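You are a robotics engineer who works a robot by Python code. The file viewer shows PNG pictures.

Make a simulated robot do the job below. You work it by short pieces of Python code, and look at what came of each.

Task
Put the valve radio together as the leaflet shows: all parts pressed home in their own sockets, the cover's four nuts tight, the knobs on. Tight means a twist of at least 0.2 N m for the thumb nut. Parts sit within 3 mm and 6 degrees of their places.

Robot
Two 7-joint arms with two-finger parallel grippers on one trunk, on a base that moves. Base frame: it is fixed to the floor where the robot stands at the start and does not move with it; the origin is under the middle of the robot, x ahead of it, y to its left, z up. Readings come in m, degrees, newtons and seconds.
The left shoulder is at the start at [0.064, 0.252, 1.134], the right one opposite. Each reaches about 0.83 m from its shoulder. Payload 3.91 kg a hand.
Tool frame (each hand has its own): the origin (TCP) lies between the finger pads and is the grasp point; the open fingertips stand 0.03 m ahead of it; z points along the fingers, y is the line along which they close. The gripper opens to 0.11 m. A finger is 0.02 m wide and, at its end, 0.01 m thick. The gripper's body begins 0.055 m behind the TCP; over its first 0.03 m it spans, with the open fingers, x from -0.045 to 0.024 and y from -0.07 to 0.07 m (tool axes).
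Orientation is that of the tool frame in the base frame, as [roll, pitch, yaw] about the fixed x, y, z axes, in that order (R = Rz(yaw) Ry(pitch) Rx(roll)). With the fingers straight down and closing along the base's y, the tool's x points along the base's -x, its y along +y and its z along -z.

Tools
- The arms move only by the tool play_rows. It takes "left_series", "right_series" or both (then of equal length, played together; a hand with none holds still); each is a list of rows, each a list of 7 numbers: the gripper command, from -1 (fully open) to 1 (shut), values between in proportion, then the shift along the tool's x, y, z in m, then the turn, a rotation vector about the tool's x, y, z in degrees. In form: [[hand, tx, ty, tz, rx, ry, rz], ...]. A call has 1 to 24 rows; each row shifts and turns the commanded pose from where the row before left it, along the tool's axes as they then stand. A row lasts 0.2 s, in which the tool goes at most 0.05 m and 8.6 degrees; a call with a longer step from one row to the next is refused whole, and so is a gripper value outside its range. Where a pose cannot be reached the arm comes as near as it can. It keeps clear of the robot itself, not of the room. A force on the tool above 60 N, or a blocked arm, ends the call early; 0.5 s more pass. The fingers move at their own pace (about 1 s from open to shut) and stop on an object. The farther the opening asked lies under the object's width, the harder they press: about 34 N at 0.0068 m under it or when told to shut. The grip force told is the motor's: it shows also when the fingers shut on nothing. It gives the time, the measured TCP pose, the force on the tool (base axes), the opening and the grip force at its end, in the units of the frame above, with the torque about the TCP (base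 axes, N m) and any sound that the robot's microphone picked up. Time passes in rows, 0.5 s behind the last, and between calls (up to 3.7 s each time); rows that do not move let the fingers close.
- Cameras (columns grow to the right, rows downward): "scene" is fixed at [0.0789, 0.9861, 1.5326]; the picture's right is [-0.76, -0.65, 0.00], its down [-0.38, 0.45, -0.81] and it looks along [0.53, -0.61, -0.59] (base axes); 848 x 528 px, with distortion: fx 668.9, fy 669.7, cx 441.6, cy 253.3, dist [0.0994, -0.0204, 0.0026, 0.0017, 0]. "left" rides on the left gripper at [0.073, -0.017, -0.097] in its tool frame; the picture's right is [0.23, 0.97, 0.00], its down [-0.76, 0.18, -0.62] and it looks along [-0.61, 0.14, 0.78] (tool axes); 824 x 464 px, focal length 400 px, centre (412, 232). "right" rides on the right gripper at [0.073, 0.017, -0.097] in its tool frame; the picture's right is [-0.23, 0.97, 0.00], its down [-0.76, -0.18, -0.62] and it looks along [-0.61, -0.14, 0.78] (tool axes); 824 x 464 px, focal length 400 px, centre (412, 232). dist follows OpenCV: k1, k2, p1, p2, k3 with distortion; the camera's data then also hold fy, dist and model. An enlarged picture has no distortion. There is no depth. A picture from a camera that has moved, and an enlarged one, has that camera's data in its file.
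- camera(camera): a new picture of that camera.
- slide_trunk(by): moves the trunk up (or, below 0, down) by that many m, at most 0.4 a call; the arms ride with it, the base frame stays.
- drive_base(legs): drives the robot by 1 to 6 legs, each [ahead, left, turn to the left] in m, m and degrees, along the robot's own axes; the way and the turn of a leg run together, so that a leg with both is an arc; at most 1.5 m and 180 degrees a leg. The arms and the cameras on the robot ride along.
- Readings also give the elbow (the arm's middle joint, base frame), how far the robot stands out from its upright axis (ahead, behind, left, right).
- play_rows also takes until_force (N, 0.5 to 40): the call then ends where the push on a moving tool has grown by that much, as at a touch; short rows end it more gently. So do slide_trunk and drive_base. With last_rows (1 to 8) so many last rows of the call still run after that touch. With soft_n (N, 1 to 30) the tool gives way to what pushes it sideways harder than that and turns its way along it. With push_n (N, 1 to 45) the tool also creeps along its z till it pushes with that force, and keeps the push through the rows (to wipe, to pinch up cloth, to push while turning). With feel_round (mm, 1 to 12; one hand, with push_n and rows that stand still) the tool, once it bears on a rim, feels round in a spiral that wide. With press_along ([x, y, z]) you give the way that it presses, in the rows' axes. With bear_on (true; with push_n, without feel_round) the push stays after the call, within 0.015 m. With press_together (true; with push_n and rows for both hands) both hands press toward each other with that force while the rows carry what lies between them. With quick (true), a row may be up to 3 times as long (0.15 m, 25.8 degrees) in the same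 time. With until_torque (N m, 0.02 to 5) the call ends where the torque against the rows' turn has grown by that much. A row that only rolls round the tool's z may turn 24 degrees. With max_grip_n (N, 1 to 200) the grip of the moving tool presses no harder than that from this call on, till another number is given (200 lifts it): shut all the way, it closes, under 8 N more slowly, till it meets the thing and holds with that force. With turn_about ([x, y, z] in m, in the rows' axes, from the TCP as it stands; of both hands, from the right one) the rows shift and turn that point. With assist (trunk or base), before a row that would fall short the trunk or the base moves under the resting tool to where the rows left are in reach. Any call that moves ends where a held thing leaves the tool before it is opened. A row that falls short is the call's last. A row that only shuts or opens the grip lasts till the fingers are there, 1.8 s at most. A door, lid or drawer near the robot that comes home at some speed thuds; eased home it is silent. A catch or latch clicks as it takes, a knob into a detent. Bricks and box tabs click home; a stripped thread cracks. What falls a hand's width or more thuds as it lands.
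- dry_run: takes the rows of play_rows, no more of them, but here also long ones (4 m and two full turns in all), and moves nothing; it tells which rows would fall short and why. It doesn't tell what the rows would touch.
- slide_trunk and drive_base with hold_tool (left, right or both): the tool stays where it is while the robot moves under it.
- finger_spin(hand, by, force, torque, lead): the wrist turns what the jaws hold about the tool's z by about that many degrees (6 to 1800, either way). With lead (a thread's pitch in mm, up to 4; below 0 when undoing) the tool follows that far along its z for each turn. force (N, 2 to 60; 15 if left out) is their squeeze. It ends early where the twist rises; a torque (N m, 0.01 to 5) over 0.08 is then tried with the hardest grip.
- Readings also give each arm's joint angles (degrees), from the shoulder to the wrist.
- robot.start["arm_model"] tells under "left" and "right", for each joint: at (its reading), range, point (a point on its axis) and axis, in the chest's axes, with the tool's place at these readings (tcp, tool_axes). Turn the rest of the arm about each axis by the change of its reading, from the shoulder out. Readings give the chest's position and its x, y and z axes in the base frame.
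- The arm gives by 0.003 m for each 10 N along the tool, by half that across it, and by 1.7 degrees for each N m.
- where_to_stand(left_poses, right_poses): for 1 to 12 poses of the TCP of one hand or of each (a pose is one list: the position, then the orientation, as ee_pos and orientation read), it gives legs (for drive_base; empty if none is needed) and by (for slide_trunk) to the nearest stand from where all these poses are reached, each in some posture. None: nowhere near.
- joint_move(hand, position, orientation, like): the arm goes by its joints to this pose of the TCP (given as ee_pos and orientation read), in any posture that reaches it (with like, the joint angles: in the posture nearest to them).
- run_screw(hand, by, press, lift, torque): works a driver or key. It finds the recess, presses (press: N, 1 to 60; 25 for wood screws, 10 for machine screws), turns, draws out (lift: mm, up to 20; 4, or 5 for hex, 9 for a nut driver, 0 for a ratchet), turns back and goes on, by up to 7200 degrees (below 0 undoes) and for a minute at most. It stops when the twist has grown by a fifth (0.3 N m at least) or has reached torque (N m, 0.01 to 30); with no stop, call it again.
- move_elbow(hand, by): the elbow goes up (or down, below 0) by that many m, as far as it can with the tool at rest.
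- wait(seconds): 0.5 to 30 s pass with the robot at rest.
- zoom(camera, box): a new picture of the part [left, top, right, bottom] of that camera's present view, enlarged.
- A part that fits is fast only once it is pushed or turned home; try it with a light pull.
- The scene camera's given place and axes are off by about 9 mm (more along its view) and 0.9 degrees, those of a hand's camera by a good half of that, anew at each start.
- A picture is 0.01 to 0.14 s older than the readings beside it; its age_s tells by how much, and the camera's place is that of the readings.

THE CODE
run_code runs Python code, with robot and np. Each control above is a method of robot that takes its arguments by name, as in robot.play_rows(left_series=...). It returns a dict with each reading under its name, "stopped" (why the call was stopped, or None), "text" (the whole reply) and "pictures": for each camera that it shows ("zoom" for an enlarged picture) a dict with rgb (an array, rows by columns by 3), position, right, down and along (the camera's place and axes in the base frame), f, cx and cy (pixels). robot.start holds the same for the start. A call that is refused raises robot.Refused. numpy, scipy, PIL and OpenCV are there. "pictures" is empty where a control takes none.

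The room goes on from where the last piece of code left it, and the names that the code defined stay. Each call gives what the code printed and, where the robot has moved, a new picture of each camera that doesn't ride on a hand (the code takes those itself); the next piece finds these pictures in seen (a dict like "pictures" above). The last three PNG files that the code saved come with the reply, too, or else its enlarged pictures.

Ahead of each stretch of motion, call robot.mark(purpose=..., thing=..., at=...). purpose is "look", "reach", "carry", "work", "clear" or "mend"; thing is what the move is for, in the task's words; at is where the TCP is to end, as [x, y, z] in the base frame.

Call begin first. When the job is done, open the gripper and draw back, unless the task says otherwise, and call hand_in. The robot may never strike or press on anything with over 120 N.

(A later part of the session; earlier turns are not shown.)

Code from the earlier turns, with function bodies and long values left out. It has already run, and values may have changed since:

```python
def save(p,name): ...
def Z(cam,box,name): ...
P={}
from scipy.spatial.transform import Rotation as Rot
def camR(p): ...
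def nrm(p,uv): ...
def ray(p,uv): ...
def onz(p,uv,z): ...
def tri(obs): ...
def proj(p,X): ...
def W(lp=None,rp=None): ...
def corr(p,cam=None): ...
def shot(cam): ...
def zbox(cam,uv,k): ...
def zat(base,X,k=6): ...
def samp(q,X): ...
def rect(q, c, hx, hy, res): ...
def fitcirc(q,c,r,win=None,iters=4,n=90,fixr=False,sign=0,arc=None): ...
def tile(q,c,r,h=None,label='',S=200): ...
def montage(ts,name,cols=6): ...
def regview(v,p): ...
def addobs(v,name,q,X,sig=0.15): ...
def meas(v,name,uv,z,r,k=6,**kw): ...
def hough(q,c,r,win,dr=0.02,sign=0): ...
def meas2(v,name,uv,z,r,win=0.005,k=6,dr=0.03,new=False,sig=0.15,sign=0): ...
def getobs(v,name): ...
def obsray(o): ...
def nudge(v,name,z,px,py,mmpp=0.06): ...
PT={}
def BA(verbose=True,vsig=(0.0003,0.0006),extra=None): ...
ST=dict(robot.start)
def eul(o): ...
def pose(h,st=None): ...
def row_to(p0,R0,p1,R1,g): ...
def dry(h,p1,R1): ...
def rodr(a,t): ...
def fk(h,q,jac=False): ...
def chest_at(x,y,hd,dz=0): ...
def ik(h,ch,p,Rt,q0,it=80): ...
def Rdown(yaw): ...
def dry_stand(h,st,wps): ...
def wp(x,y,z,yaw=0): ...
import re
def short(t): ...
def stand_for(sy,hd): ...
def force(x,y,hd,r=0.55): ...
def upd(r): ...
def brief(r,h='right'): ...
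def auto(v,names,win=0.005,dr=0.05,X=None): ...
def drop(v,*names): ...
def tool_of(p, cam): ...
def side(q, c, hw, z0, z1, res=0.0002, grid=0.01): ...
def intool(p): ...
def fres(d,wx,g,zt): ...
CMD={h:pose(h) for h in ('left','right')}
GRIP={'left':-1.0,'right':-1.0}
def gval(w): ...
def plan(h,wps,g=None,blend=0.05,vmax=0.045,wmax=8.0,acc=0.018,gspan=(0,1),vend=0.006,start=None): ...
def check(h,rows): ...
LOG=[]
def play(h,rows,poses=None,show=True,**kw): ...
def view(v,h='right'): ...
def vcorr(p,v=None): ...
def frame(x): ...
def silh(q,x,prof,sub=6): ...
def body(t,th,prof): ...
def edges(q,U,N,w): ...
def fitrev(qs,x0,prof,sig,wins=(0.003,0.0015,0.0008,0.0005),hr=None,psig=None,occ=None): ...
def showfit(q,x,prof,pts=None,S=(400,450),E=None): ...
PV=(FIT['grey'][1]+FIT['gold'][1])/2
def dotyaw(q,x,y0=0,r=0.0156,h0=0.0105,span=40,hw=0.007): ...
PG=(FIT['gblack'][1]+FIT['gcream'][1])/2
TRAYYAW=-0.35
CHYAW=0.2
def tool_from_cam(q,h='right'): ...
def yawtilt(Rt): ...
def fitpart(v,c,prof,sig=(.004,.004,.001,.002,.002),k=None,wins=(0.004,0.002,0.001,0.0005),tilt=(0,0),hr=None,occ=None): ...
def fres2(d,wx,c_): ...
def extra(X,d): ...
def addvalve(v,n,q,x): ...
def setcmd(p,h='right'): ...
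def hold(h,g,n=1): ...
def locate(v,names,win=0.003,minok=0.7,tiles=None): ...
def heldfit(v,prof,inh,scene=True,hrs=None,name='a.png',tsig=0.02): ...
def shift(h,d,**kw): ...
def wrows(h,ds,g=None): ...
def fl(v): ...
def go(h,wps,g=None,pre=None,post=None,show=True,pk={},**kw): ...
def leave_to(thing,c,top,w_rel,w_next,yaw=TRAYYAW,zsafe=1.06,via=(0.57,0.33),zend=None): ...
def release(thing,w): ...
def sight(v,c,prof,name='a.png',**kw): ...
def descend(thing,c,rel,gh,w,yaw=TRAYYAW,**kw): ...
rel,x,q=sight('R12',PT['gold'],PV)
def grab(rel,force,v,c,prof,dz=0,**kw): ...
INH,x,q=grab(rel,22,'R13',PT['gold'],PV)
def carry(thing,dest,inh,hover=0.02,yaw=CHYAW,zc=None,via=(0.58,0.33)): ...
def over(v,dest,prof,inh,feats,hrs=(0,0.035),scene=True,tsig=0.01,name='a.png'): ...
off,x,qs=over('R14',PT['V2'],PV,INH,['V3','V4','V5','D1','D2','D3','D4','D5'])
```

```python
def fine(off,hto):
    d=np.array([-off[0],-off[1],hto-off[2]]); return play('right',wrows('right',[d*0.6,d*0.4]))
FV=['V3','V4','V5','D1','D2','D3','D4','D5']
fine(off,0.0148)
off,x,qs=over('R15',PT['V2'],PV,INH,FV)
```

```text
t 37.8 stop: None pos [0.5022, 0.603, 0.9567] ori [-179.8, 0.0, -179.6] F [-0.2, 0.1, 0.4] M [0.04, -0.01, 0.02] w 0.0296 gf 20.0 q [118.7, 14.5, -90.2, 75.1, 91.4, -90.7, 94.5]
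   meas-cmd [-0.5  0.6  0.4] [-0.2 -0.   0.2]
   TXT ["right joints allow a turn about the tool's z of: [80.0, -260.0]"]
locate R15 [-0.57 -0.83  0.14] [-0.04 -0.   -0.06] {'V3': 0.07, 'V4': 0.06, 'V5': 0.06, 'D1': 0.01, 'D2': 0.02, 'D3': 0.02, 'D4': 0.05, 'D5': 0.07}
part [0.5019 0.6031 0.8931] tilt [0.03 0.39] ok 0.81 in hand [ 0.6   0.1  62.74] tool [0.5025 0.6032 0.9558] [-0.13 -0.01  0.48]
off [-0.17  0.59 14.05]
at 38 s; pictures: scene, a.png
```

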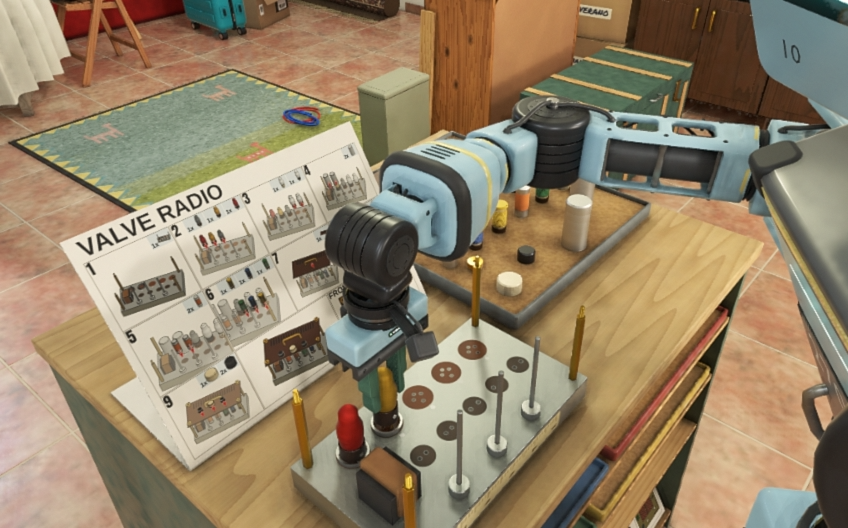

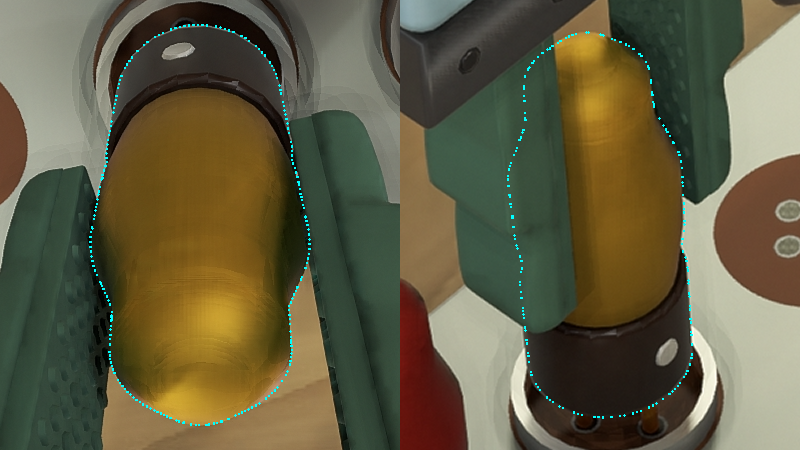

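```python
def insert(thing,off,hto=0.004,F=20,guard=8,n=7):
    z0=pose('right')[0][2]; robot.mark(purpose='work',thing=thing,at=fl(CMD['right'][0]-off))
    dz=off[2]-hto-0.001; k=int(np.ceil(dz/0.003))
    r=play('right',wrows('right',[[-off[0],-off[1],-0.001]]+[[0,0,-dz/k]]*k),until_force=guard)
    h=off[2]-(z0-pose('right')[0][2]); print('height now',round(h*1e3,1))
    if r['stopped'] and h>hto+0.0035: print('STOPPED HIGH'); return False
    r=play('right',hold('right',1,n),push_n=F); h=off[2]-(z0-pose('right')[0][2]); print('height now',round(h*1e3,1))
    return 'heard' in r['text']
ok=insert('gold valve',off); print(ok)
off,x,qs=over('R16',PT['V2'],PV,INH,FV,hrs=(0.008,0.03),tsig=0.003)
```

```text
t 39.1 stop: None pos [0.5029, 0.6022, 0.9499] ori [-179.8, 0.0, -179.6] F [-0.5, -0.5, 4.3] M [-0.06, -0.02, -0.01] w 0.0296 gf 19.2 q [117.6, 14.4, -91.3, 74.9, 91.1, -89.4, 94.4]
   meas-cmd [ 0.2 -0.4  4.2] [-0.2 -0.   0.2]
   TXT ["right joints allow a turn about the tool's z of: [70.0, -260.0]"]
height now 7.3
t 40.7 stop: None pos [0.5016, 0.6029, 0.9436] ori [-179.9, 0.4, -179.6] F [-0.7, -1.5, 19.6] M [-0.2, -0.04, 0.04] w 0.0296 gf 19.8 q [116.9, 14.3, -91.4, 74.8, 90.2, -88.9, 94.4]
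   meas-cmd [-1.1  0.3 -2.1] [-0.1 -0.4  0.2]
   TXT ["right joints allow a turn about the tool's z of: [70.0, -260.0]", 'heard: snap']
height now 1.0
True
locate R16 [ 1.26 -0.42 -0.83] [-0.05 -0.05 -0.01] {'V3': 0.06, 'V4': 0.05, 'V5': 0.07, 'D1': 0.02, 'D2': 0.04, 'D3': 0.03, 'D4': 0.05, 'D5': 0.07}
part [0.5022 0.6025 0.8797] tilt [-0.03 -0.3 ] ok 0.78 in hand [ 0.25 -0.06 62.69] tool [0.5021 0.6027 0.9424] [-0.06 -0.36  0.46]
off [0.15 0.01 0.75]
at 41 s; pictures: scene, a.png
```

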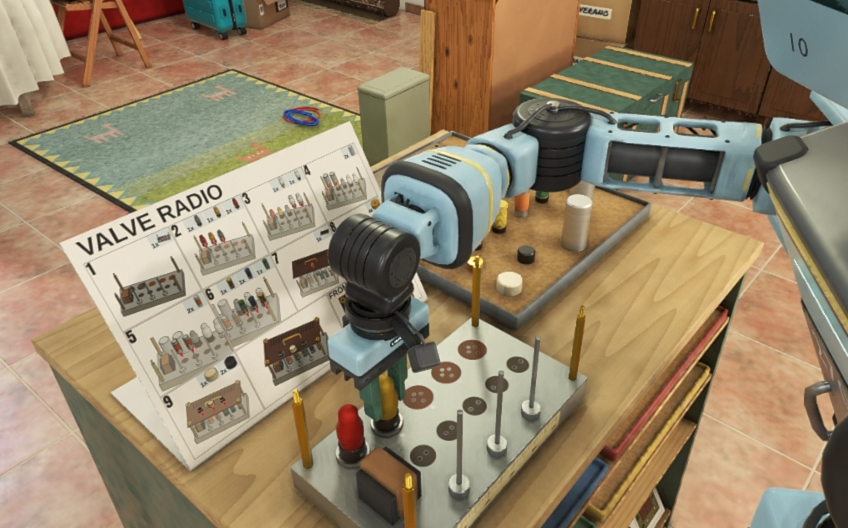

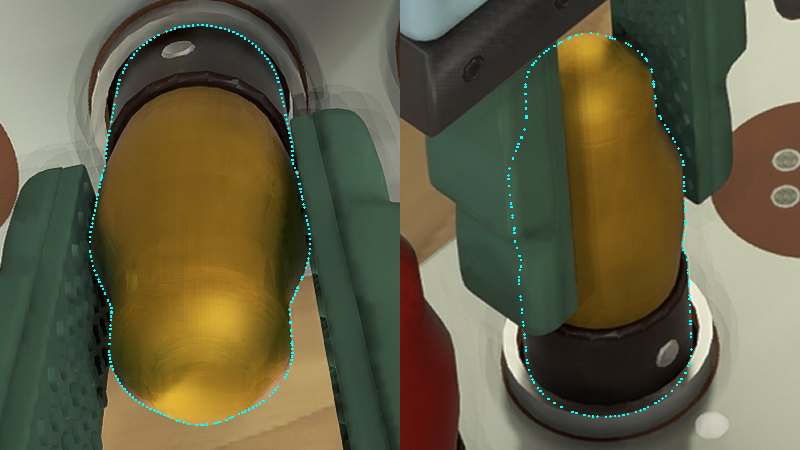

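```python
CMD['right']=(CMD['right'][0],Rdown(CHYAW))
release('gold valve',0.041)
r=leave_to('grey valve',PT['grey'],PT['grey'][2]+0.079+0.005,0.042,0.046)
print(ST['chest position'])
rel,x,q=sight('R17',PT['grey'],PV)
```

```text
t 42.5 stop: None pos [0.5017, 0.6031, 0.9438] ori [-179.9, 0.3, -179.5] F [-0.1, -0.5, -0.4] M [-0.03, -0.04, 0.0] w 0.0404 gf 0.1 q [117.0, 14.4, -91.2, 75.0, 90.2, -89.2, 94.6]
   meas-cmd [-0.4  0.4  1.4] [-0.1 -0.3  0.3]
   TXT ["right joints allow a turn about the tool's z of: [70.0, -260.0]"]
t 46.4 stop: None pos [0.7328, 0.1453, 0.9772] ori [179.9, 0.0, 180.0] F [-0.2, -0.6, -0.4] M [0.02, -0.01, 0.0] w 0.0457 gf 0.0 q [118.3, 71.9, -86.4, 77.0, 89.4, -94.9, 39.4]
   meas-cmd [ -0.6  -1.4 -10.9] [ 0.1  -0.    0.35]
   TXT ["right joints allow a turn about the tool's z of: [130.0, -210.0]"]
[0.0383, 0.3508, 1.1459]
seen R17 err [0.54 1.01 1.15] tilt [0.02 0.05] ok 0.93 rel [   0.44    1.23 -117.48] [0.11 0.09 0.16]
at 46 s; pictures: scene, a.png
```

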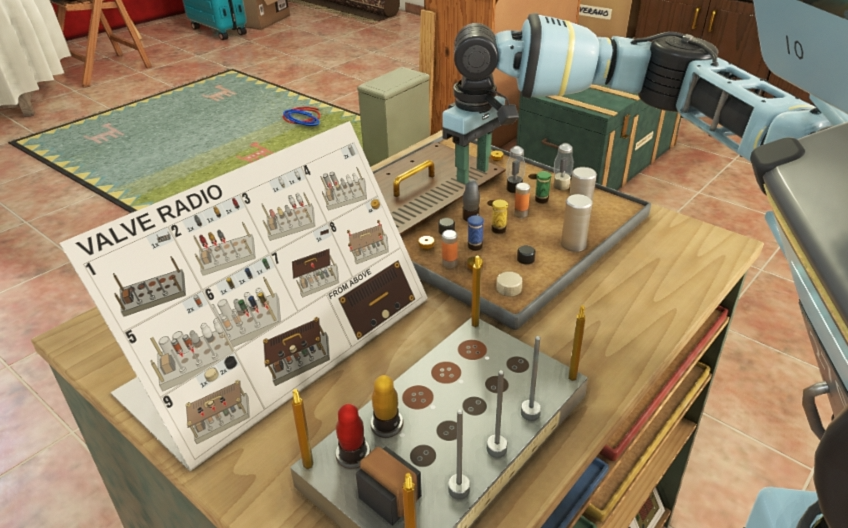

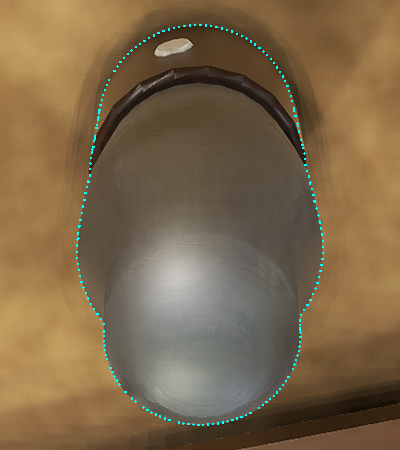

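```python
NV=[17]
def nv(): NV[0]+=1; return f'R{NV[0]}'
def sync_rot(h='right'):
    CMD[h]=(CMD[h][0],pose(h)[1])
def fetch(thing,c,prof,rel,gh,w,force,dest,feats,hover=0.02,hrs=(0,0.035),zc=None,yaw=CHYAW,pyaw=TRAYYAW):
    sync_rot(); descend(thing,c,rel,gh,w,yaw=pyaw); pc=CMD['right'][0].copy()
    rel,x,q=sight(nv(),c,prof); assert np.hypot(*rel[:2])<0.004 and abs(rel[2]+gh)<0.004
    inh,x,q=grab(rel,force,nv(),c,prof); assert np.hypot(*inh[:2])<0.002 and ST['right_finger_force']>8
    setcmd((CMD['right'][0]+pc+np.r_[rel[:2],0])/2)
    carry(thing,dest,inh,hover=hover,zc=zc,yaw=yaw)
    off,x,qs=over(nv(),dest,prof,inh,feats,hrs=hrs); return inh,off,x,qs
INH,off,x,qs=fetch('grey valve',PT['grey'],PV,rel,0.063,0.042,22,PT['V3'],['V4','V5','D1','D2','D3','D4','D5','H33'])
print(dotyaw(qs[0],x)[:2],dotyaw(qs[1],x,span=30)[:2])
```

```text
t 47.7 stop: None pos [0.7345, 0.1477, 0.9238] ori [180.0, -0.1, 179.6] F [-0.5, 1.2, 0.0] M [0.01, -0.02, -0.01] w 0.0424 gf 0.1 q [114.6, 71.3, -90.8, 76.4, 90.0, -87.1, 39.9]
   meas-cmd [1.1 1.  1.7] [ 0.    0.1  -0.05]
   TXT ["right joints allow a turn about the tool's z of: [130.0, -210.0]"]
seen R18 err [0.61 0.28 0.9 ] tilt [0.   0.01] ok 0.93 rel [ -1.56  -1.84 -63.28] [ 0.    0.07 -0.38]
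t 48.8 stop: None pos [0.7335, 0.1462, 0.9239] ori [180.0, 0.0, 179.6] F [0.6, 0.1, 0.5] M [-0.03, -0.02, -0.05] w 0.0295 gf 20.0 q [114.5, 71.8, -90.7, 76.8, 89.9, -87.0, 39.8]
   meas-cmd [1.7 1.3 1.8] [-0.    0.   -0.05]
   TXT ["right joints allow a turn about the tool's z of: [130.0, -210.0]"]
seen R19 err [ 0.71 -0.68  0.47] tilt [-0. -0.] ok 0.86 rel [ -0.35  -0.05 -63.29] [-0.01  0.09 -0.32]
in hand [ 0.25 -0.05 63.29]
t 53.2 stop: None pos [0.5043, 0.5506, 0.9634] ori [-179.8, 0.1, 179.9] F [0.5, 0.5, -0.5] M [0.02, 0.0, -0.03] w 0.0295 gf 20.0 q [118.9, 24.0, -89.7, 87.7, 91.7, -91.4, 98.1]
   meas-cmd [1.7 4.  1.1] [-0.2 -0.1 -0.3]
   TXT ["right joints allow a turn about the tool's z of: [70.0, -270.0]"]
locate R20 [-0.55 -0.36  0.03] [-0.01  0.01  0.03] {'V4': 0.05, 'V5': 0.05, 'D2': 0.04, 'D3': 0.01, 'D4': 0.03, 'D5': 0.06, 'H33': 0.06}
part [0.5041 0.5503 0.8998] tilt [-0.05 -0.16] ok 0.82 in hand [ 0.29  0.12 63.13] tool [0.5044 0.5504 0.9629] [-0.2  -0.01  0.04]
off [ 1.78  3.74 20.77]
(np.float64(0.05412689996467179), np.float64(0.011657152704135709)) (np.float64(0.26075607560756), np.float64(0.011495726372637237))
at 53 s; pictures: scene, a.png
```

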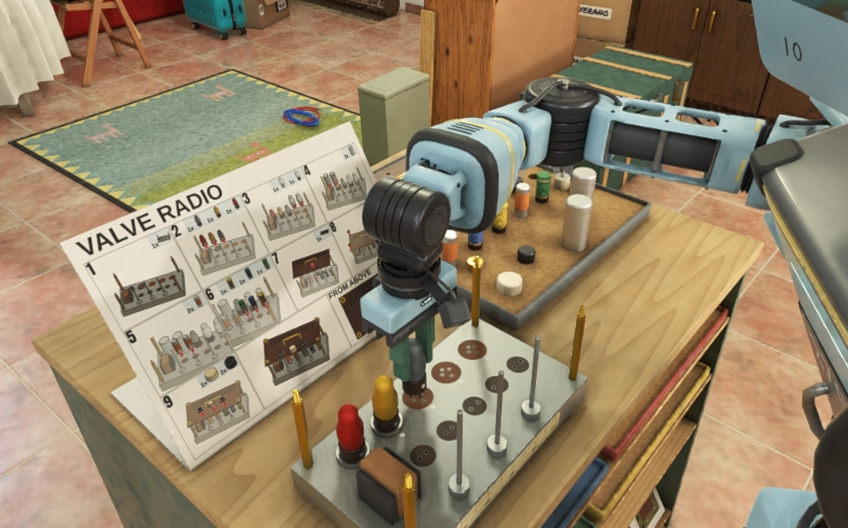

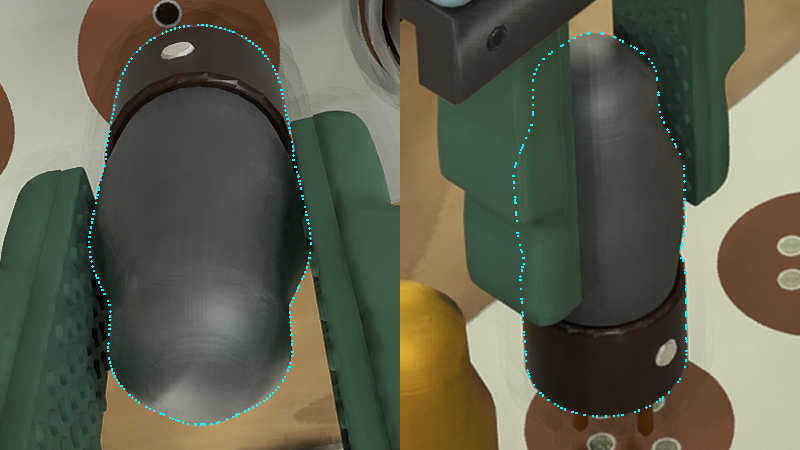

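```python
def play(h,rows,poses=None,show=True,**kw):
    r=upd(robot.play_rows(**{h+'_series':rows},**kw)); GRIP[h]=rows[-1][0]
    p,Rr=CMD[h]
    for w in rows: p=p+Rr.apply(w[1:4]); Rr=Rr*Rot.from_rotvec(w[4:7],degrees=True)
    pm,Rm=pose(h); e=pm-p; ea=np.degrees((Rm*Rr.inv()).as_rotvec()); Fn=np.linalg.norm(r[h+'_wrist_force'])
    special=r['stopped'] or any(k in kw for k in('push_n','soft_n','feel_round')) or np.linalg.norm(e)>0.006
    if np.linalg.norm(ea)>1.0: Rr=Rm
    elif Fn<3: Rr=Rot.from_rotvec(0.25*ea,degrees=True)*Rr
    CMD[h]=(pm if special else p,Rr); LOG.append((h,p,Rr,pm,Rm,r['t']))
    if show: brief(r,h); print('   meas-cmd',(e*1e3).round(1),ea.round(2))
    extra_txt=[l for l in r['text'].split('\n') if not re.match(r'(t|left_|right_|trunk travel|robot x|stands out|chest |right joints|left joints)[\w ,()\']*:',l)]
    if extra_txt: print('   TXT',extra_txt)
    return r
def sync_rot(h='right'): pass
def seat(thing,dest,prof,inh,off,feats,hto=0.0148,hrs=(0,0.035),tol=0.0009,F=20,**kw):
    for i in range(3):
        if np.hypot(*off[:2])<tol and off[2]<hto+0.007: break
        fine(off,hto); off,x,qs=over(nv(),dest,prof,inh,feats,hrs=hrs)
    assert np.hypot(*off[:2])<tol*1.3
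    ok=insert(thing,off,F=F,**kw); print('snap',ok)
    off,x,qs=over(nv(),dest,prof,inh,feats,hrs=hrs,tsig=0.003); return ok,off
ok,off=seat('grey valve',PT['V3'],PV,INH,off,['V4','V5','D2','D3','D4','D5'])
```

```text
t 54.1 stop: None pos [0.5037, 0.547, 0.9576] ori [-179.8, 0.1, 179.9] F [0.3, -1.1, -0.9] M [0.02, -0.01, -0.03] w 0.0295 gf 19.6 q [118.3, 24.8, -89.8, 88.9, 91.2, -91.0, 98.5]
   meas-cmd [1.1 0.3 0.7] [-0.2 -0.1 -0.3]
locate R21 [ 0.8  -0.04  0.18] [ 0.   -0.03 -0.04] {'V4': 0.05, 'V5': 0.06, 'D2': 0.01, 'D3': 0.01, 'D4': 0.03, 'D5': 0.05}
part [0.5031 0.5461 0.8934] tilt [ 0.12 -0.06] ok 0.71 in hand [ 0.12  0.27 63.36] tool [0.5033 0.5461 0.9568] [-0.23  0.07  0.03]
off [ 0.8  -0.46 14.4 ]
t 54.5 stop: None pos [0.5038, 0.5469, 0.9576] ori [-179.8, 0.0, 179.9] F [0.0, -0.1, 0.4] M [0.05, -0.04, 0.02] w 0.0295 gf 19.7 q [118.3, 24.8, -89.8, 88.9, 91.2, -91.0, 98.5]
   meas-cmd [1.3 0.3 0.4] [-0.15  0.02 -0.22]
locate R22 [ 0.72 -0.15  0.07] [ 0.01 -0.03 -0.04] {'V4': 0.05, 'V5': 0.06, 'D2': 0.02, 'D3': 0.01, 'D4': 0.03, 'D5': 0.05}
part [0.5029 0.5458 0.8936] tilt [-0.08  0.07] ok 0.81 in hand [ 0.43  0.11 63.17] tool [0.5034 0.546  0.9567] [-0.23  0.08  0.01]
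off [ 0.57 -0.78 14.57]
t 55.4 stop: None pos [0.5025, 0.5465, 0.959] ori [-179.8, 0.1, 179.9] F [-0.9, 0.5, -0.1] M [-0.01, 0.04, -0.03] w 0.0295 gf 19.7 q [118.4, 24.6, -89.8, 88.8, 91.3, -91.1, 98.6]
   meas-cmd [-0.3 -0.2  2. ] [-0.11 -0.08 -0.17]
locate R23 [-0.14 -0.87 -1.6 ] [-0.03  0.01 -0.06] {'V4': 0.05, 'V5': 0.07, 'D2': 0.01, 'D3': 0.01, 'D4': 0.04, 'D5': 0.05}
part [0.5023 0.5467 0.8937] tilt [0.05 0.28] ok 0.84 in hand [ 0.36  0.13 63.51] tool [0.5027 0.5468 0.9573] [-0.19  0.08  0.04]
off [-0.02  0.1  14.74]
t 56.6 stop: None pos [0.5012, 0.5466, 0.9485] ori [179.8, 0.1, -180.0] F [0.7, 0.4, 4.5] M [0.02, 0.01, 0.01] w 0.0295 gf 20.2 q [117.5, 24.8, -89.9, 89.1, 90.5, -90.2, 98.7]
   meas-cmd [-1.6 -0.1  2. ] [ 0.32 -0.06 -0.03]
height now 4.2
t 58.2 stop: None pos [0.5022, 0.546, 0.9432] ori [-180.0, 0.2, 179.9] F [-0.7, 0.0, 19.9] M [-0.14, 0.05, 0.0] w 0.0295 gf 19.6 q [116.7, 24.7, -90.1, 88.8, 89.7, -89.9, 98.5]
   meas-cmd [-0.6 -0.7 -3.3] [ 0.12 -0.16 -0.13]
   TXT ['heard: snap']
height now -1.1
snap True
locate R24 [-0.01  0.28 -0.71] [ 0.03 -0.   -0.08] {'V4': 0.04, 'V5': 0.06, 'D2': 0.01, 'D3': 0.01, 'D4': 0.03, 'D5': 0.05}
part [0.5023 0.5466 0.8796] tilt [ 0.13 -0.01] ok 0.86 in hand [ 0.29  0.02 63.25] tool [0.5026 0.5466 0.9429] [-0.01 -0.05  0.02]
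off [0.04 0.   0.61]
at 58 s; pictures: scene, a.png
```

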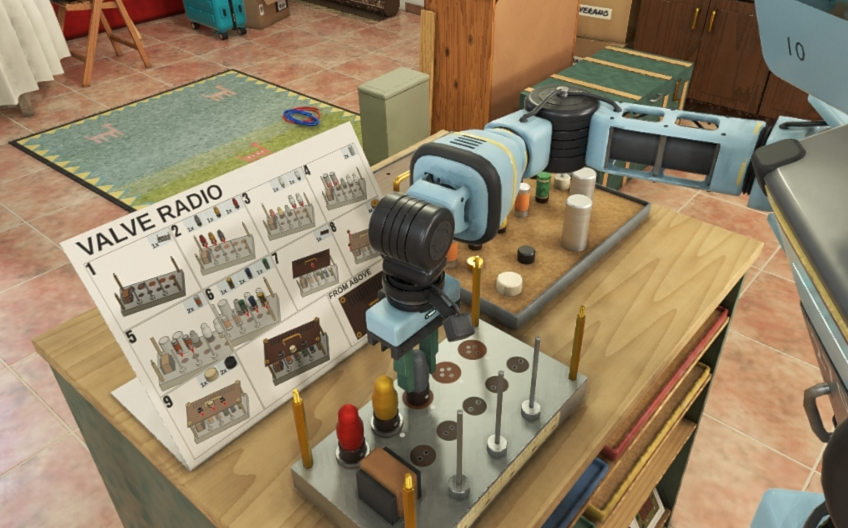

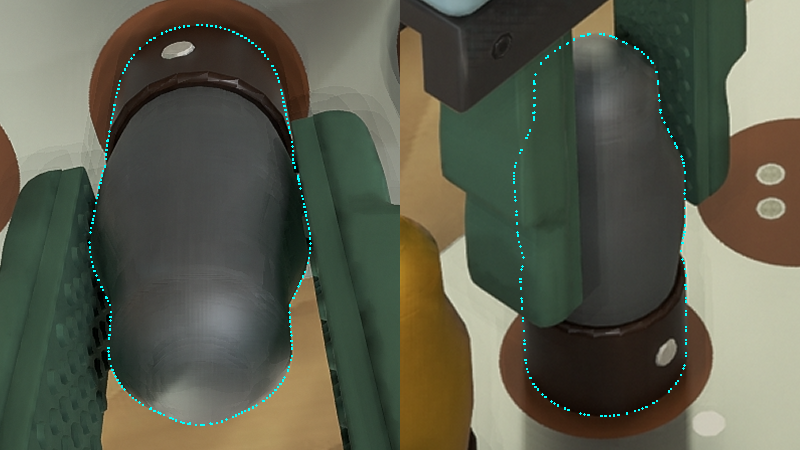

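```python
def release(thing,w,pushed=0.011):
    robot.mark(purpose='clear',thing=thing,at=fl(CMD['right'][0]))
    r=play('right',hold('right',gval(w),1)); setcmd(CMD['right'][0]-[0,0,pushed]); return r
release('grey valve',0.041)
r=leave_to('glass valve with black base',PT['gblack'],PT['gblack'][2]+0.09,0.042,0.051)
rel,x,q=sight(nv(),PT['gblack'],PG,name='b.png')
FV4=['V5','D2','D3','D4','D5','H43']
INH,off,x,qs=fetch('glass valve with black base',PT['gblack'],PG,rel,0.067,0.047,22,PT['V4'],FV4,hrs=(0,0.021))
print(dotyaw(qs[0],x)[:2],dotyaw(qs[1],x,span=30)[:2])
```

```text
t 59.6 stop: None pos [0.5025, 0.5462, 0.9434] ori [-179.7, 0.1, -179.9] F [-0.1, -0.1, 0.3] M [0.01, 0.03, -0.02] w 0.0406 gf 0.0 q [116.8, 24.6, -90.0, 88.8, 89.9, -90.2, 98.6]
   meas-cmd [-0.1 -0.4  0.5] [-0.18 -0.06  0.07]
t 64.1 stop: None pos [0.7317, 0.009, 0.9951] ori [-179.9, -0.1, 179.5] F [0.1, -0.4, 0.3] M [0.01, -0.02, -0.01] w 0.0512 gf 0.1 q [114.4, 82.7, -79.1, 70.5, 86.6, -98.3, 22.3]
   meas-cmd [-1.1 -1.6  1. ] [-0.1   0.1  -0.15]
seen R25 err [0.81 0.44 2.26] tilt [0.06 0.12] ok 0.81 rel [   1.74    1.96 -132.8 ] [-0.11  0.11 -0.35]
t 65.7 stop: None pos [0.7326, 0.0101, 0.9282] ori [-180.0, -0.2, 179.5] F [0.9, 0.0, -0.2] M [-0.01, 0.03, 0.02] w 0.0472 gf 0.0 q [106.1, 82.7, -81.6, 70.4, 89.3, -87.8, 22.5]
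   meas-cmd [-0.2 -0.5  2.1] [ 0.    0.2  -0.15]
seen R26 err [0.74 1.37 1.05] tilt [0.   0.02] ok 0.73 rel [ -0.49  -0.02 -67.61] [-0.2   0.14 -0.31]
t 66.7 stop: None pos [0.7328, 0.0101, 0.9282] ori [-180.0, -0.2, 179.5] F [-0.5, -0.5, 0.2] M [-0.04, 0.0, 0.02] w 0.0345 gf 19.3 q [106.1, 82.6, -81.6, 70.4, 89.3, -87.8, 22.5]
   meas-cmd [-0.  -0.5  2.1] [ 0.    0.15 -0.11]
seen R27 err [0.8  1.18 1.1 ] tilt [-0.03  0.03] ok 0.7 rel [ -0.64  -0.23 -67.56] [-0.19  0.14 -0.31]
in hand [ 0.47 -0.01 67.56]
t 71.4 stop: None pos [0.5069, 0.4902, 0.9698] ori [179.9, -0.1, 179.9] F [-1.1, 1.2, -0.4] M [0.0, 0.0, -0.02] w 0.0345 gf 19.4 q [118.0, 34.5, -88.3, 99.6, 91.6, -92.1, 99.5]
   meas-cmd [ 3.9 -0.5  3.2] [ 0.1  0.1 -0.3]
locate R28 [-0.56 -0.71  1.22] [-0.04  0.01 -0.05] {'V5': 0.04, 'D4': 0.04, 'D5': 0.02, 'H43': 0.04}
part [0.5055 0.4908 0.9015] tilt [0.38 0.77] ok 0.69 in hand [ 0.74  0.02 66.9 ] tool [0.5065 0.4907 0.9684] [0.1  0.26 0.03]
off [ 2.95  0.17 22.48]
(np.float64(-0.24075541468567963), np.float64(0.010366138404648683)) (np.float64(1.0508982035928227), np.float64(0.01075620641070797))
at 71 s; pictures: scene, b.png, a.png
```

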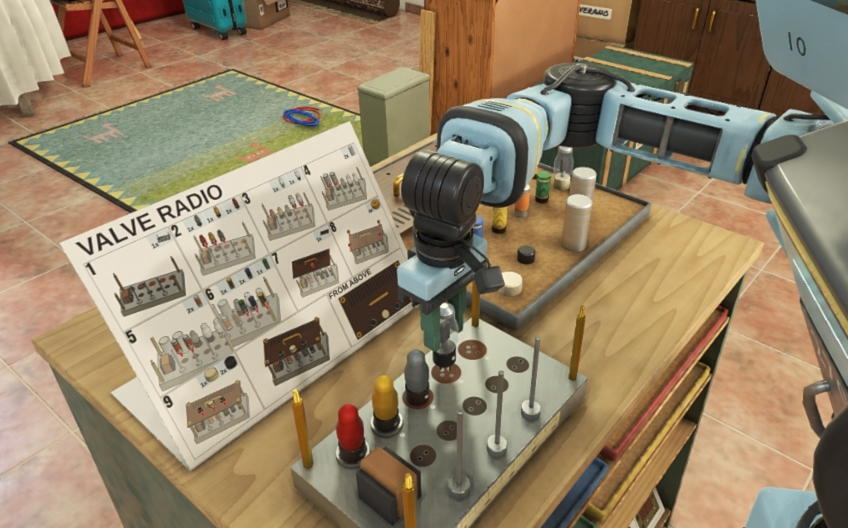

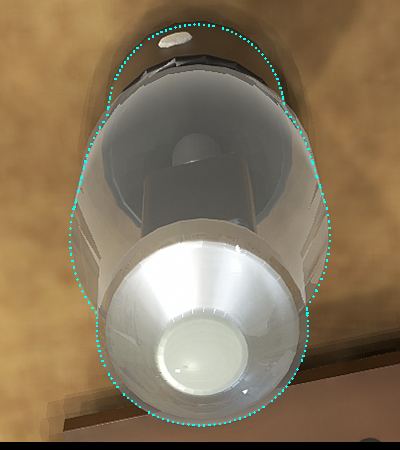

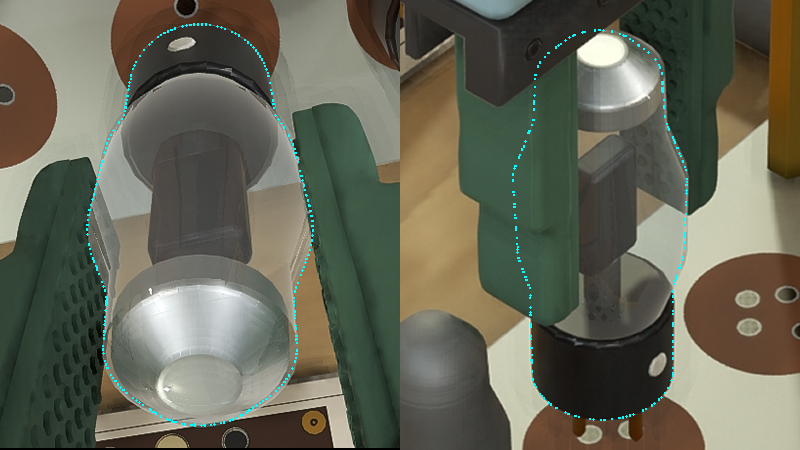

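```python
FV4=['V5','D3','D4','D5']
ok,off=seat('glass valve with black base',PT['V4'],PG,INH,off,FV4,hrs=(0,0.021),tol=0.0011)
```

```text
t 72.3 stop: None pos [0.5017, 0.4907, 0.9624] ori [179.8, -0.1, 179.9] F [1.0, 0.4, 0.6] M [0.0, 0.0, 0.03] w 0.0345 gf 19.6 q [117.2, 34.4, -88.6, 100.5, 90.9, -91.4, 100.4]
   meas-cmd [-1.9  0.2  1.7] [ 0.17  0.08 -0.23]
locate R29 [ 0.36  0.18 -0.29] [ 0.02 -0.01 -0.06] {'V5': 0.06, 'D3': 0.01, 'D4': 0.02, 'D5': 0.03}
part [0.5007 0.4911 0.8938] tilt [0.36 0.36] ok 0.75 in hand [ 0.85  0.05 67.07] tool [0.5017 0.4908 0.9608] [0.18 0.16 0.08]
off [-1.87  0.4  14.79]
t 72.9 stop: None pos [0.5027, 0.4892, 0.9599] ori [179.8, -0.1, 179.9] F [0.1, 0.2, -0.7] M [-0.02, 0.0, -0.03] w 0.0345 gf 19.6 q [117.2, 34.6, -88.6, 100.5, 90.9, -91.4, 100.3]
   meas-cmd [-0.9 -1.2 -1. ] [ 0.13  0.06 -0.17]
locate R30 [ 0.06 -0.63 -0.22] [-0.01  0.   -0.13] {'V5': 0.06, 'D3': 0.02, 'D4': 0.02, 'D5': 0.02}
part [0.5012 0.4903 0.8933] tilt [0.34 0.53] ok 0.72 in hand [ 0.81  0.07 67.31] tool [0.5024 0.4901 0.9606] [0.12 0.26 0.1 ]
off [-1.29 -0.36 14.32]
t 73.5 stop: None pos [0.5037, 0.4907, 0.9615] ori [179.8, -0.1, 179.9] F [0.0, -0.6, -1.0] M [0.02, 0.02, 0.01] w 0.0345 gf 19.8 q [117.2, 34.4, -88.6, 100.1, 90.8, -91.4, 100.0]
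   meas-cmd [0.1 0.2 0.4] [ 0.1   0.04 -0.13]
locate R31 [-0.01 -0.34  0.84] [-0.01 -0.   -0.08] {'V5': 0.06, 'D3': 0.01, 'D4': 0.02, 'D5': 0.02}
part [0.5025 0.4911 0.8933] tilt [0.36 0.65] ok 0.78 in hand [ 0.94  0.   67.1 ] tool [0.5037 0.4908 0.9604] [0.17 0.22 0.07]
off [ 0.02  0.38 14.33]
t 74.8 stop: None pos [0.5017, 0.4892, 0.9528] ori [179.6, 0.1, 179.9] F [1.3, 0.1, 3.7] M [0.06, -0.1, 0.0] w 0.0345 gf 19.5 q [116.4, 34.7, -88.8, 100.5, 89.8, -90.7, 100.2]
   meas-cmd [-2.  -1.3  2.7] [ 0.27 -0.17 -0.09]
height now 5.6
t 76.3 stop: None pos [0.5032, 0.4902, 0.9474] ori [179.6, 0.2, 179.9] F [0.6, 0.6, 19.7] M [-0.1, 0.02, -0.04] w 0.0345 gf 19.9 q [115.6, 34.6, -88.9, 100.4, 89.1, -90.2, 100.1]
   meas-cmd [-0.5 -0.3 -2.7] [ 0.27 -0.27 -0.09]
   TXT ['heard: snap']
height now 0.2
snap True
locate R32 [-0.49 -0.37  0.68] [-0.    0.01 -0.08] {'V5': 0.07, 'D3': 0.02, 'D4': 0.01, 'D5': 0.03}
part [0.5026 0.4908 0.88  ] tilt [0.34 0.06] ok 0.74 in hand [ 0.76 -0.03 66.94] tool [0.5033 0.4904 0.947 ] [ 0.39 -0.08  0.06]
off [0.06 0.13 1.03]
at 76 s; pictures: scene, a.png
```

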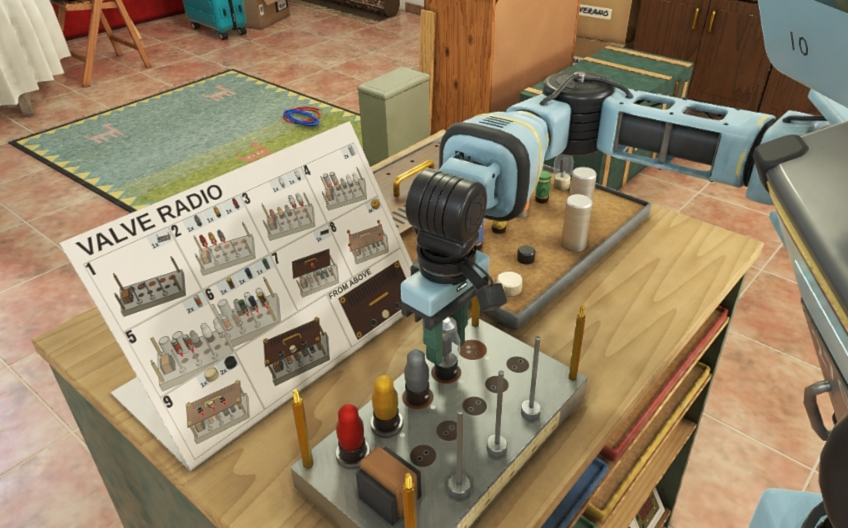

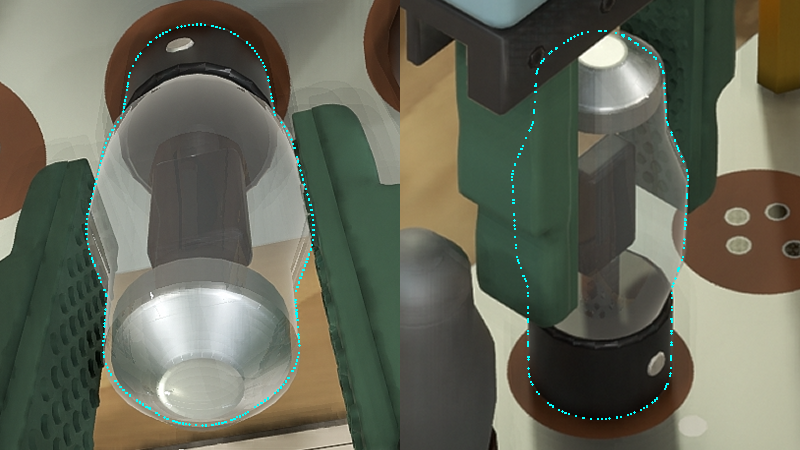

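```python
VIA=[(0.58,0.33)]
def carry(thing,dest,inh,hover=0.02,yaw=CHYAW,zc=None,via=None):
    via=via or VIA[0]
    p=CMD['right'][0]; y0=yawtilt(CMD['right'][1])[2]; tgt=np.array(dest)-Rdown(yaw).apply(inh); zc=zc or 1.025+inh[2]
    robot.mark(purpose='carry',thing=thing,at=fl(tgt)); g=GRIP['right']
    return go('right',[wp(p[0],p[1],zc-0.025,y0)+(0.05,),wp(via[0],via[1],zc,(y0+yaw)/2)+(0.15,),wp(tgt[0],tgt[1],zc-0.005,yaw)+(0.04,),wp(tgt[0],tgt[1],tgt[2]+hover+0.003,yaw)],acc=0.012,vend=0.005,post=[[g,0,0,0.002,0,0,0],[g,0,0,0.001,0,0,0]])
def fine(off,hto,gain=0.85):
    d=np.array([-off[0]*gain,-off[1]*gain,hto-off[2]]); return play('right',wrows('right',[d*0.6,d*0.4]))
release('glass valve with black base',0.045)
r=leave_to('glass valve with cream base',PT['gcream'],PT['gcream'][2]+0.09,0.042,0.051,via=(0.52,0.3))
rel,x,q=sight(nv(),PT['gcream'],PG,name='b.png'); save(P[f'R{NV[0]}'],'c.png')
```

```text
t 77.6 stop: None pos [0.5046, 0.4901, 0.9474] ori [179.8, 0.0, 180.0] F [0.3, 0.4, -0.8] M [-0.02, 0.02, -0.03] w 0.0446 gf 0.1 q [115.5, 34.6, -88.8, 100.1, 89.2, -90.4, 99.8]
   meas-cmd [ 1.3 -0.3  0.4] [ 0.07 -0.07  0.01]
t 81.7 stop: None pos [0.671, -0.0575, 0.9971] ori [-179.8, -0.1, 179.7] F [0.1, 0.0, -0.5] M [0.01, 0.0, 0.02] w 0.0504 gf 0.1 q [110.8, 97.3, -75.7, 82.3, 89.5, -98.2, 19.6]
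   meas-cmd [ 2.9 -0.6  3. ] [-0.2   0.1   0.05]
seen R33 err [-0.04 -1.08  0.6 ] tilt [-0.    0.07] ok 0.75 rel [  -1.92    0.24 -136.19] [-0.24  0.12 -0.25]
at 82 s; pictures: scene, b.png, c.png
```

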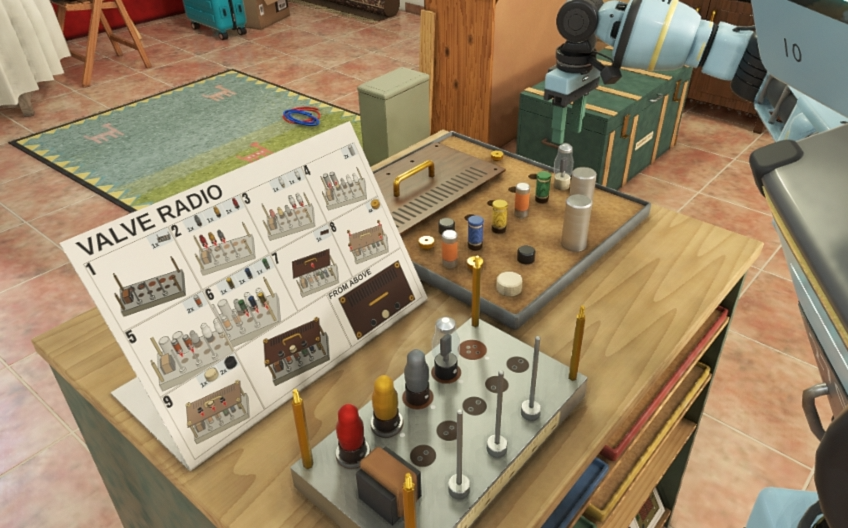

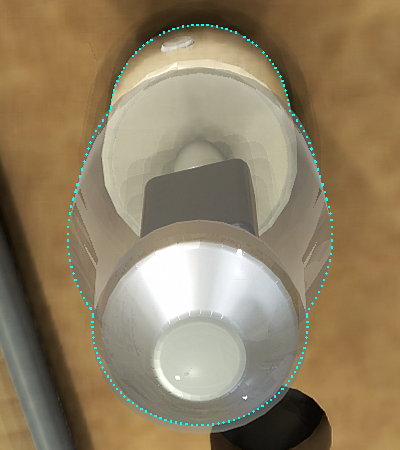

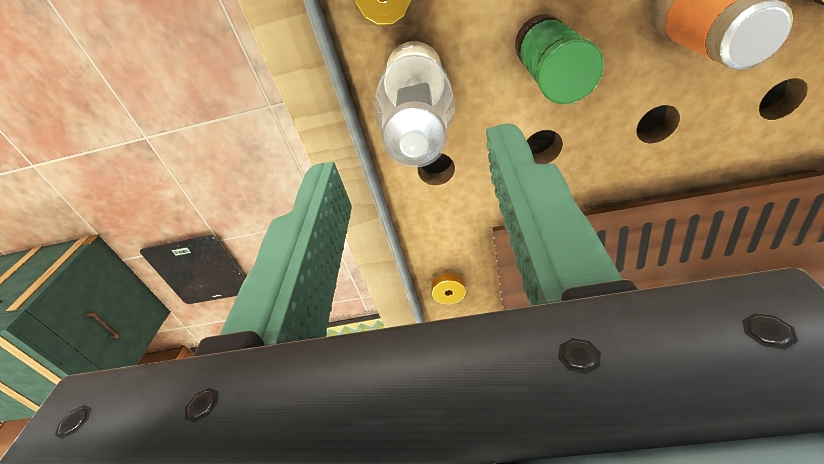

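```python
VIA[0]=(0.475,0.28)
FV5=['D3','D4','D5','H53','pBR']
INH,off,x,qs=fetch('glass valve with cream base',PT['gcream'],PG,rel,0.0695,0.047,22,PT['V5'],FV5,hrs=(0,0.021))
save(P[f'R{NV[0]}'],'b.png')
c_,A_=frame(x); showfit(qs[1],x,PG,pts=[c_+A_@[-0.0156,0,0.0113]],S=(600,600)).save('c.png')
```

```text
t 83.3 stop: None pos [0.6678, -0.0593, 0.9308] ori [-180.0, 0.4, 179.7] F [0.6, -0.9, -0.4] M [0.01, 0.02, 0.01] w 0.0464 gf 0.1 q [104.9, 98.6, -82.6, 83.9, 92.2, -85.3, 19.9]
   meas-cmd [-0.3 -2.4  2.2] [-0.   -0.4   0.05]
seen R34 err [ 1.   -0.12 -0.1 ] tilt [-0.04 -0.02] ok 0.74 rel [  0.75   0.7  -70.91] [-0.04 -0.33 -0.21]
t 84.3 stop: None pos [0.6687, -0.0568, 0.9305] ori [-180.0, 0.4, 179.7] F [-0.5, -0.7, -0.4] M [0.0, -0.01, -0.02] w 0.0339 gf 19.6 q [104.9, 98.4, -82.5, 83.7, 92.1, -85.4, 19.9]
   meas-cmd [-0.2 -0.6  1.9] [-0.   -0.3   0.04]
seen R35 err [ 0.67 -1.03 -0.85] tilt [-0.02  0.  ] ok 0.67 rel [ -0.2   -0.32 -70.95] [ 0.03 -0.34 -0.22]
in hand [ 0.62 -0.36 70.95]
t 89.4 stop: None pos [0.5022, 0.4341, 0.9709] ori [180.0, -0.1, -179.8] F [-0.5, -0.3, -1.1] M [0.0, 0.02, 0.03] w 0.0339 gf 19.3 q [118.7, 44.1, -87.0, 110.1, 92.5, -93.3, 100.2]
   meas-cmd [-1.2 -1.   1. ] [-0.   0.1  0. ]
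locate R36 [ 0.11  0.48 -0.03] [ 0.03 -0.   -0.05] {'D4': 0.04, 'D5': 0.04}
part [0.5017 0.4342 0.9007] tilt [0.12 0.79] ok 0.66 in hand [ 0.96 -0.16 69.45] tool [0.5029 0.4343 0.9702] [0.07 0.2  0.37]
off [-1.07 -0.51 21.75]
at 89 s; pictures: scene, a.png, b.png, c.png
```

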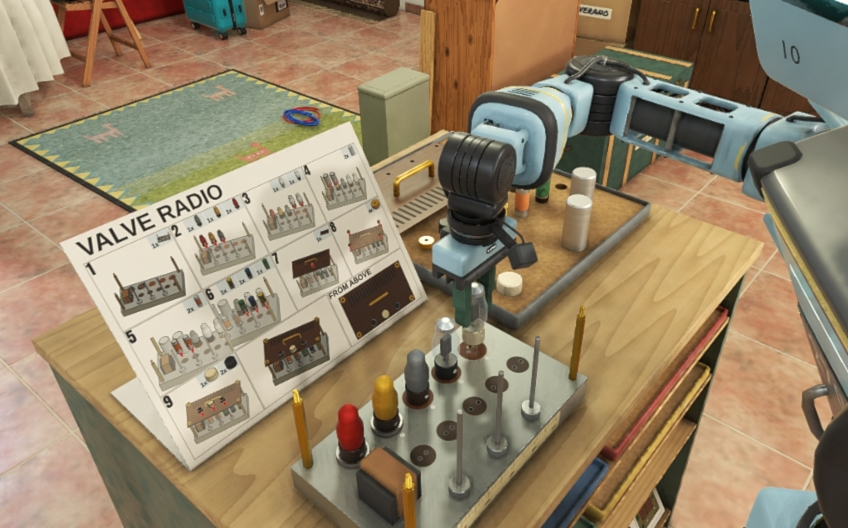

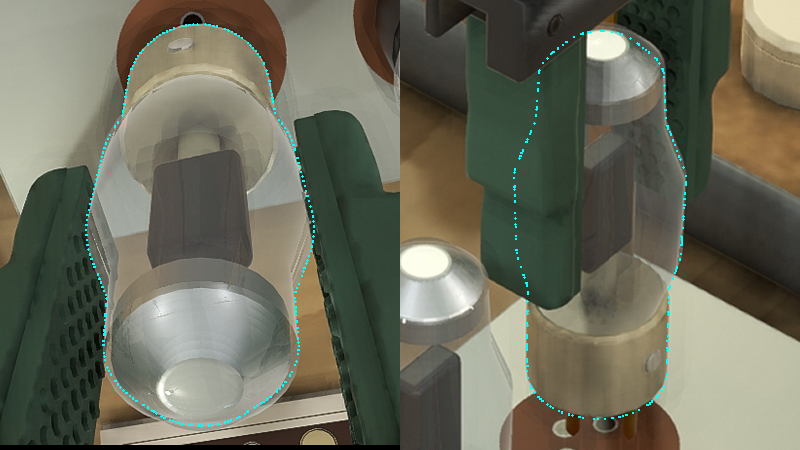

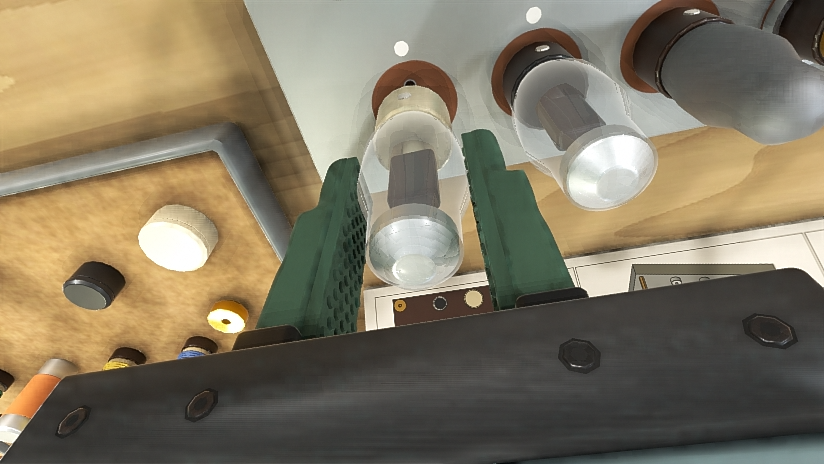

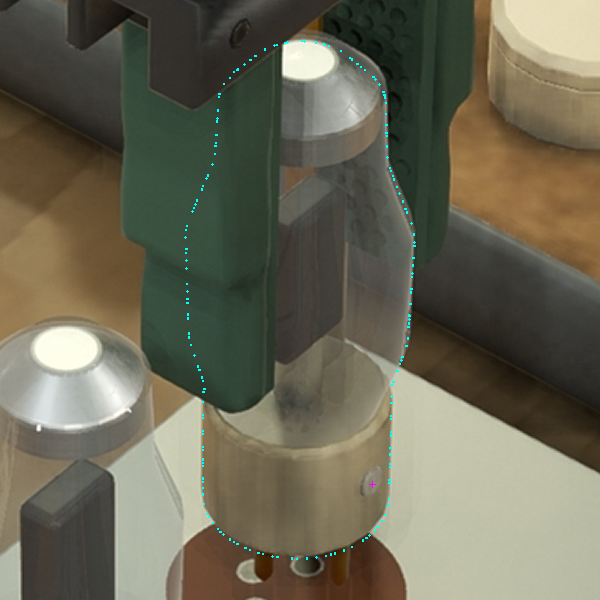

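```python
ok,off=seat('glass valve with cream base',PT['V5'],PG,INH,off,['D4','D5','KB1','KC'],hrs=(0,0.021),tol=0.0011)
```

```text
t 90.2 stop: None pos [0.5031, 0.4344, 0.9649] ori [180.0, -0.1, -179.8] F [0.1, 0.2, -0.4] M [0.0, 0.04, 0.02] w 0.0339 gf 19.4 q [119.4, 44.1, -88.7, 110.0, 92.5, -92.0, 100.1]
   meas-cmd [-0.7 -0.3  1.7] [-0.    0.07  0.  ]
locate R37 [ 0.85 -0.07 -0.15] [ 0.03 -0.01 -0.03] {'D4': 0.01, 'D5': 0.01, 'KB1': 0.01}
part [0.5025 0.4347 0.8944] tilt [0.11 0.8 ] ok 0.76 in hand [ 0.94 -0.19 69.69] tool [0.5037 0.4349 0.9641] [0.08 0.15 0.3 ]
off [-0.2   0.03 15.45]
t 92.0 stop: stopped in row 5 (right hand): the force on the tool changed by as much as was asked; the commanded pose now lies on the row's line, as far along as the tool got pos [0.5031, 0.4347, 0.9553] ori [-179.9, 0.1, -179.8] F [1.4, -0.8, 1.3] M [-0.15, -0.17, 0.0] w 0.0339 gf 19.3 q [118.4, 44.0, -89.1, 110.0, 91.3, -91.4, 100.2]
   meas-cmd [-0.8 -0.1  2.6] [-0.1  -0.14 -0.  ]
   TXT ["stopped in row 5 (right hand): the force on the tool changed by as much as was asked; the commanded pose now lies on the row's line, as far along as the tool got"]
height now 5.9
t 93.6 stop: None pos [0.5026, 0.4354, 0.9499] ori [-179.9, 0.3, -179.8] F [2.0, -5.0, 19.9] M [-0.36, -0.04, 0.0] w 0.0339 gf 20.1 q [117.7, 43.8, -89.2, 109.9, 90.5, -91.1, 100.3]
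   meas-cmd [-0.5  0.7 -5.4] [-0.07 -0.31 -0.  ]
   TXT ['heard: snap']
height now 0.5
snap True
locate R38 [-0.92 -0.18  0.27] [ 0.01  0.03 -0.03] {'D4': 0.02, 'D5': 0.02, 'KB1': 0.0}
part [0.5028 0.4349 0.8798] tilt [-0.13 -0.13] ok 0.73 in hand [ 0.72 -0.17 69.55] tool [0.5033 0.4352 0.9493] [-0.14 -0.18  0.25]
off [0.01 0.14 0.81]
at 94 s; pictures: scene, a.png
```

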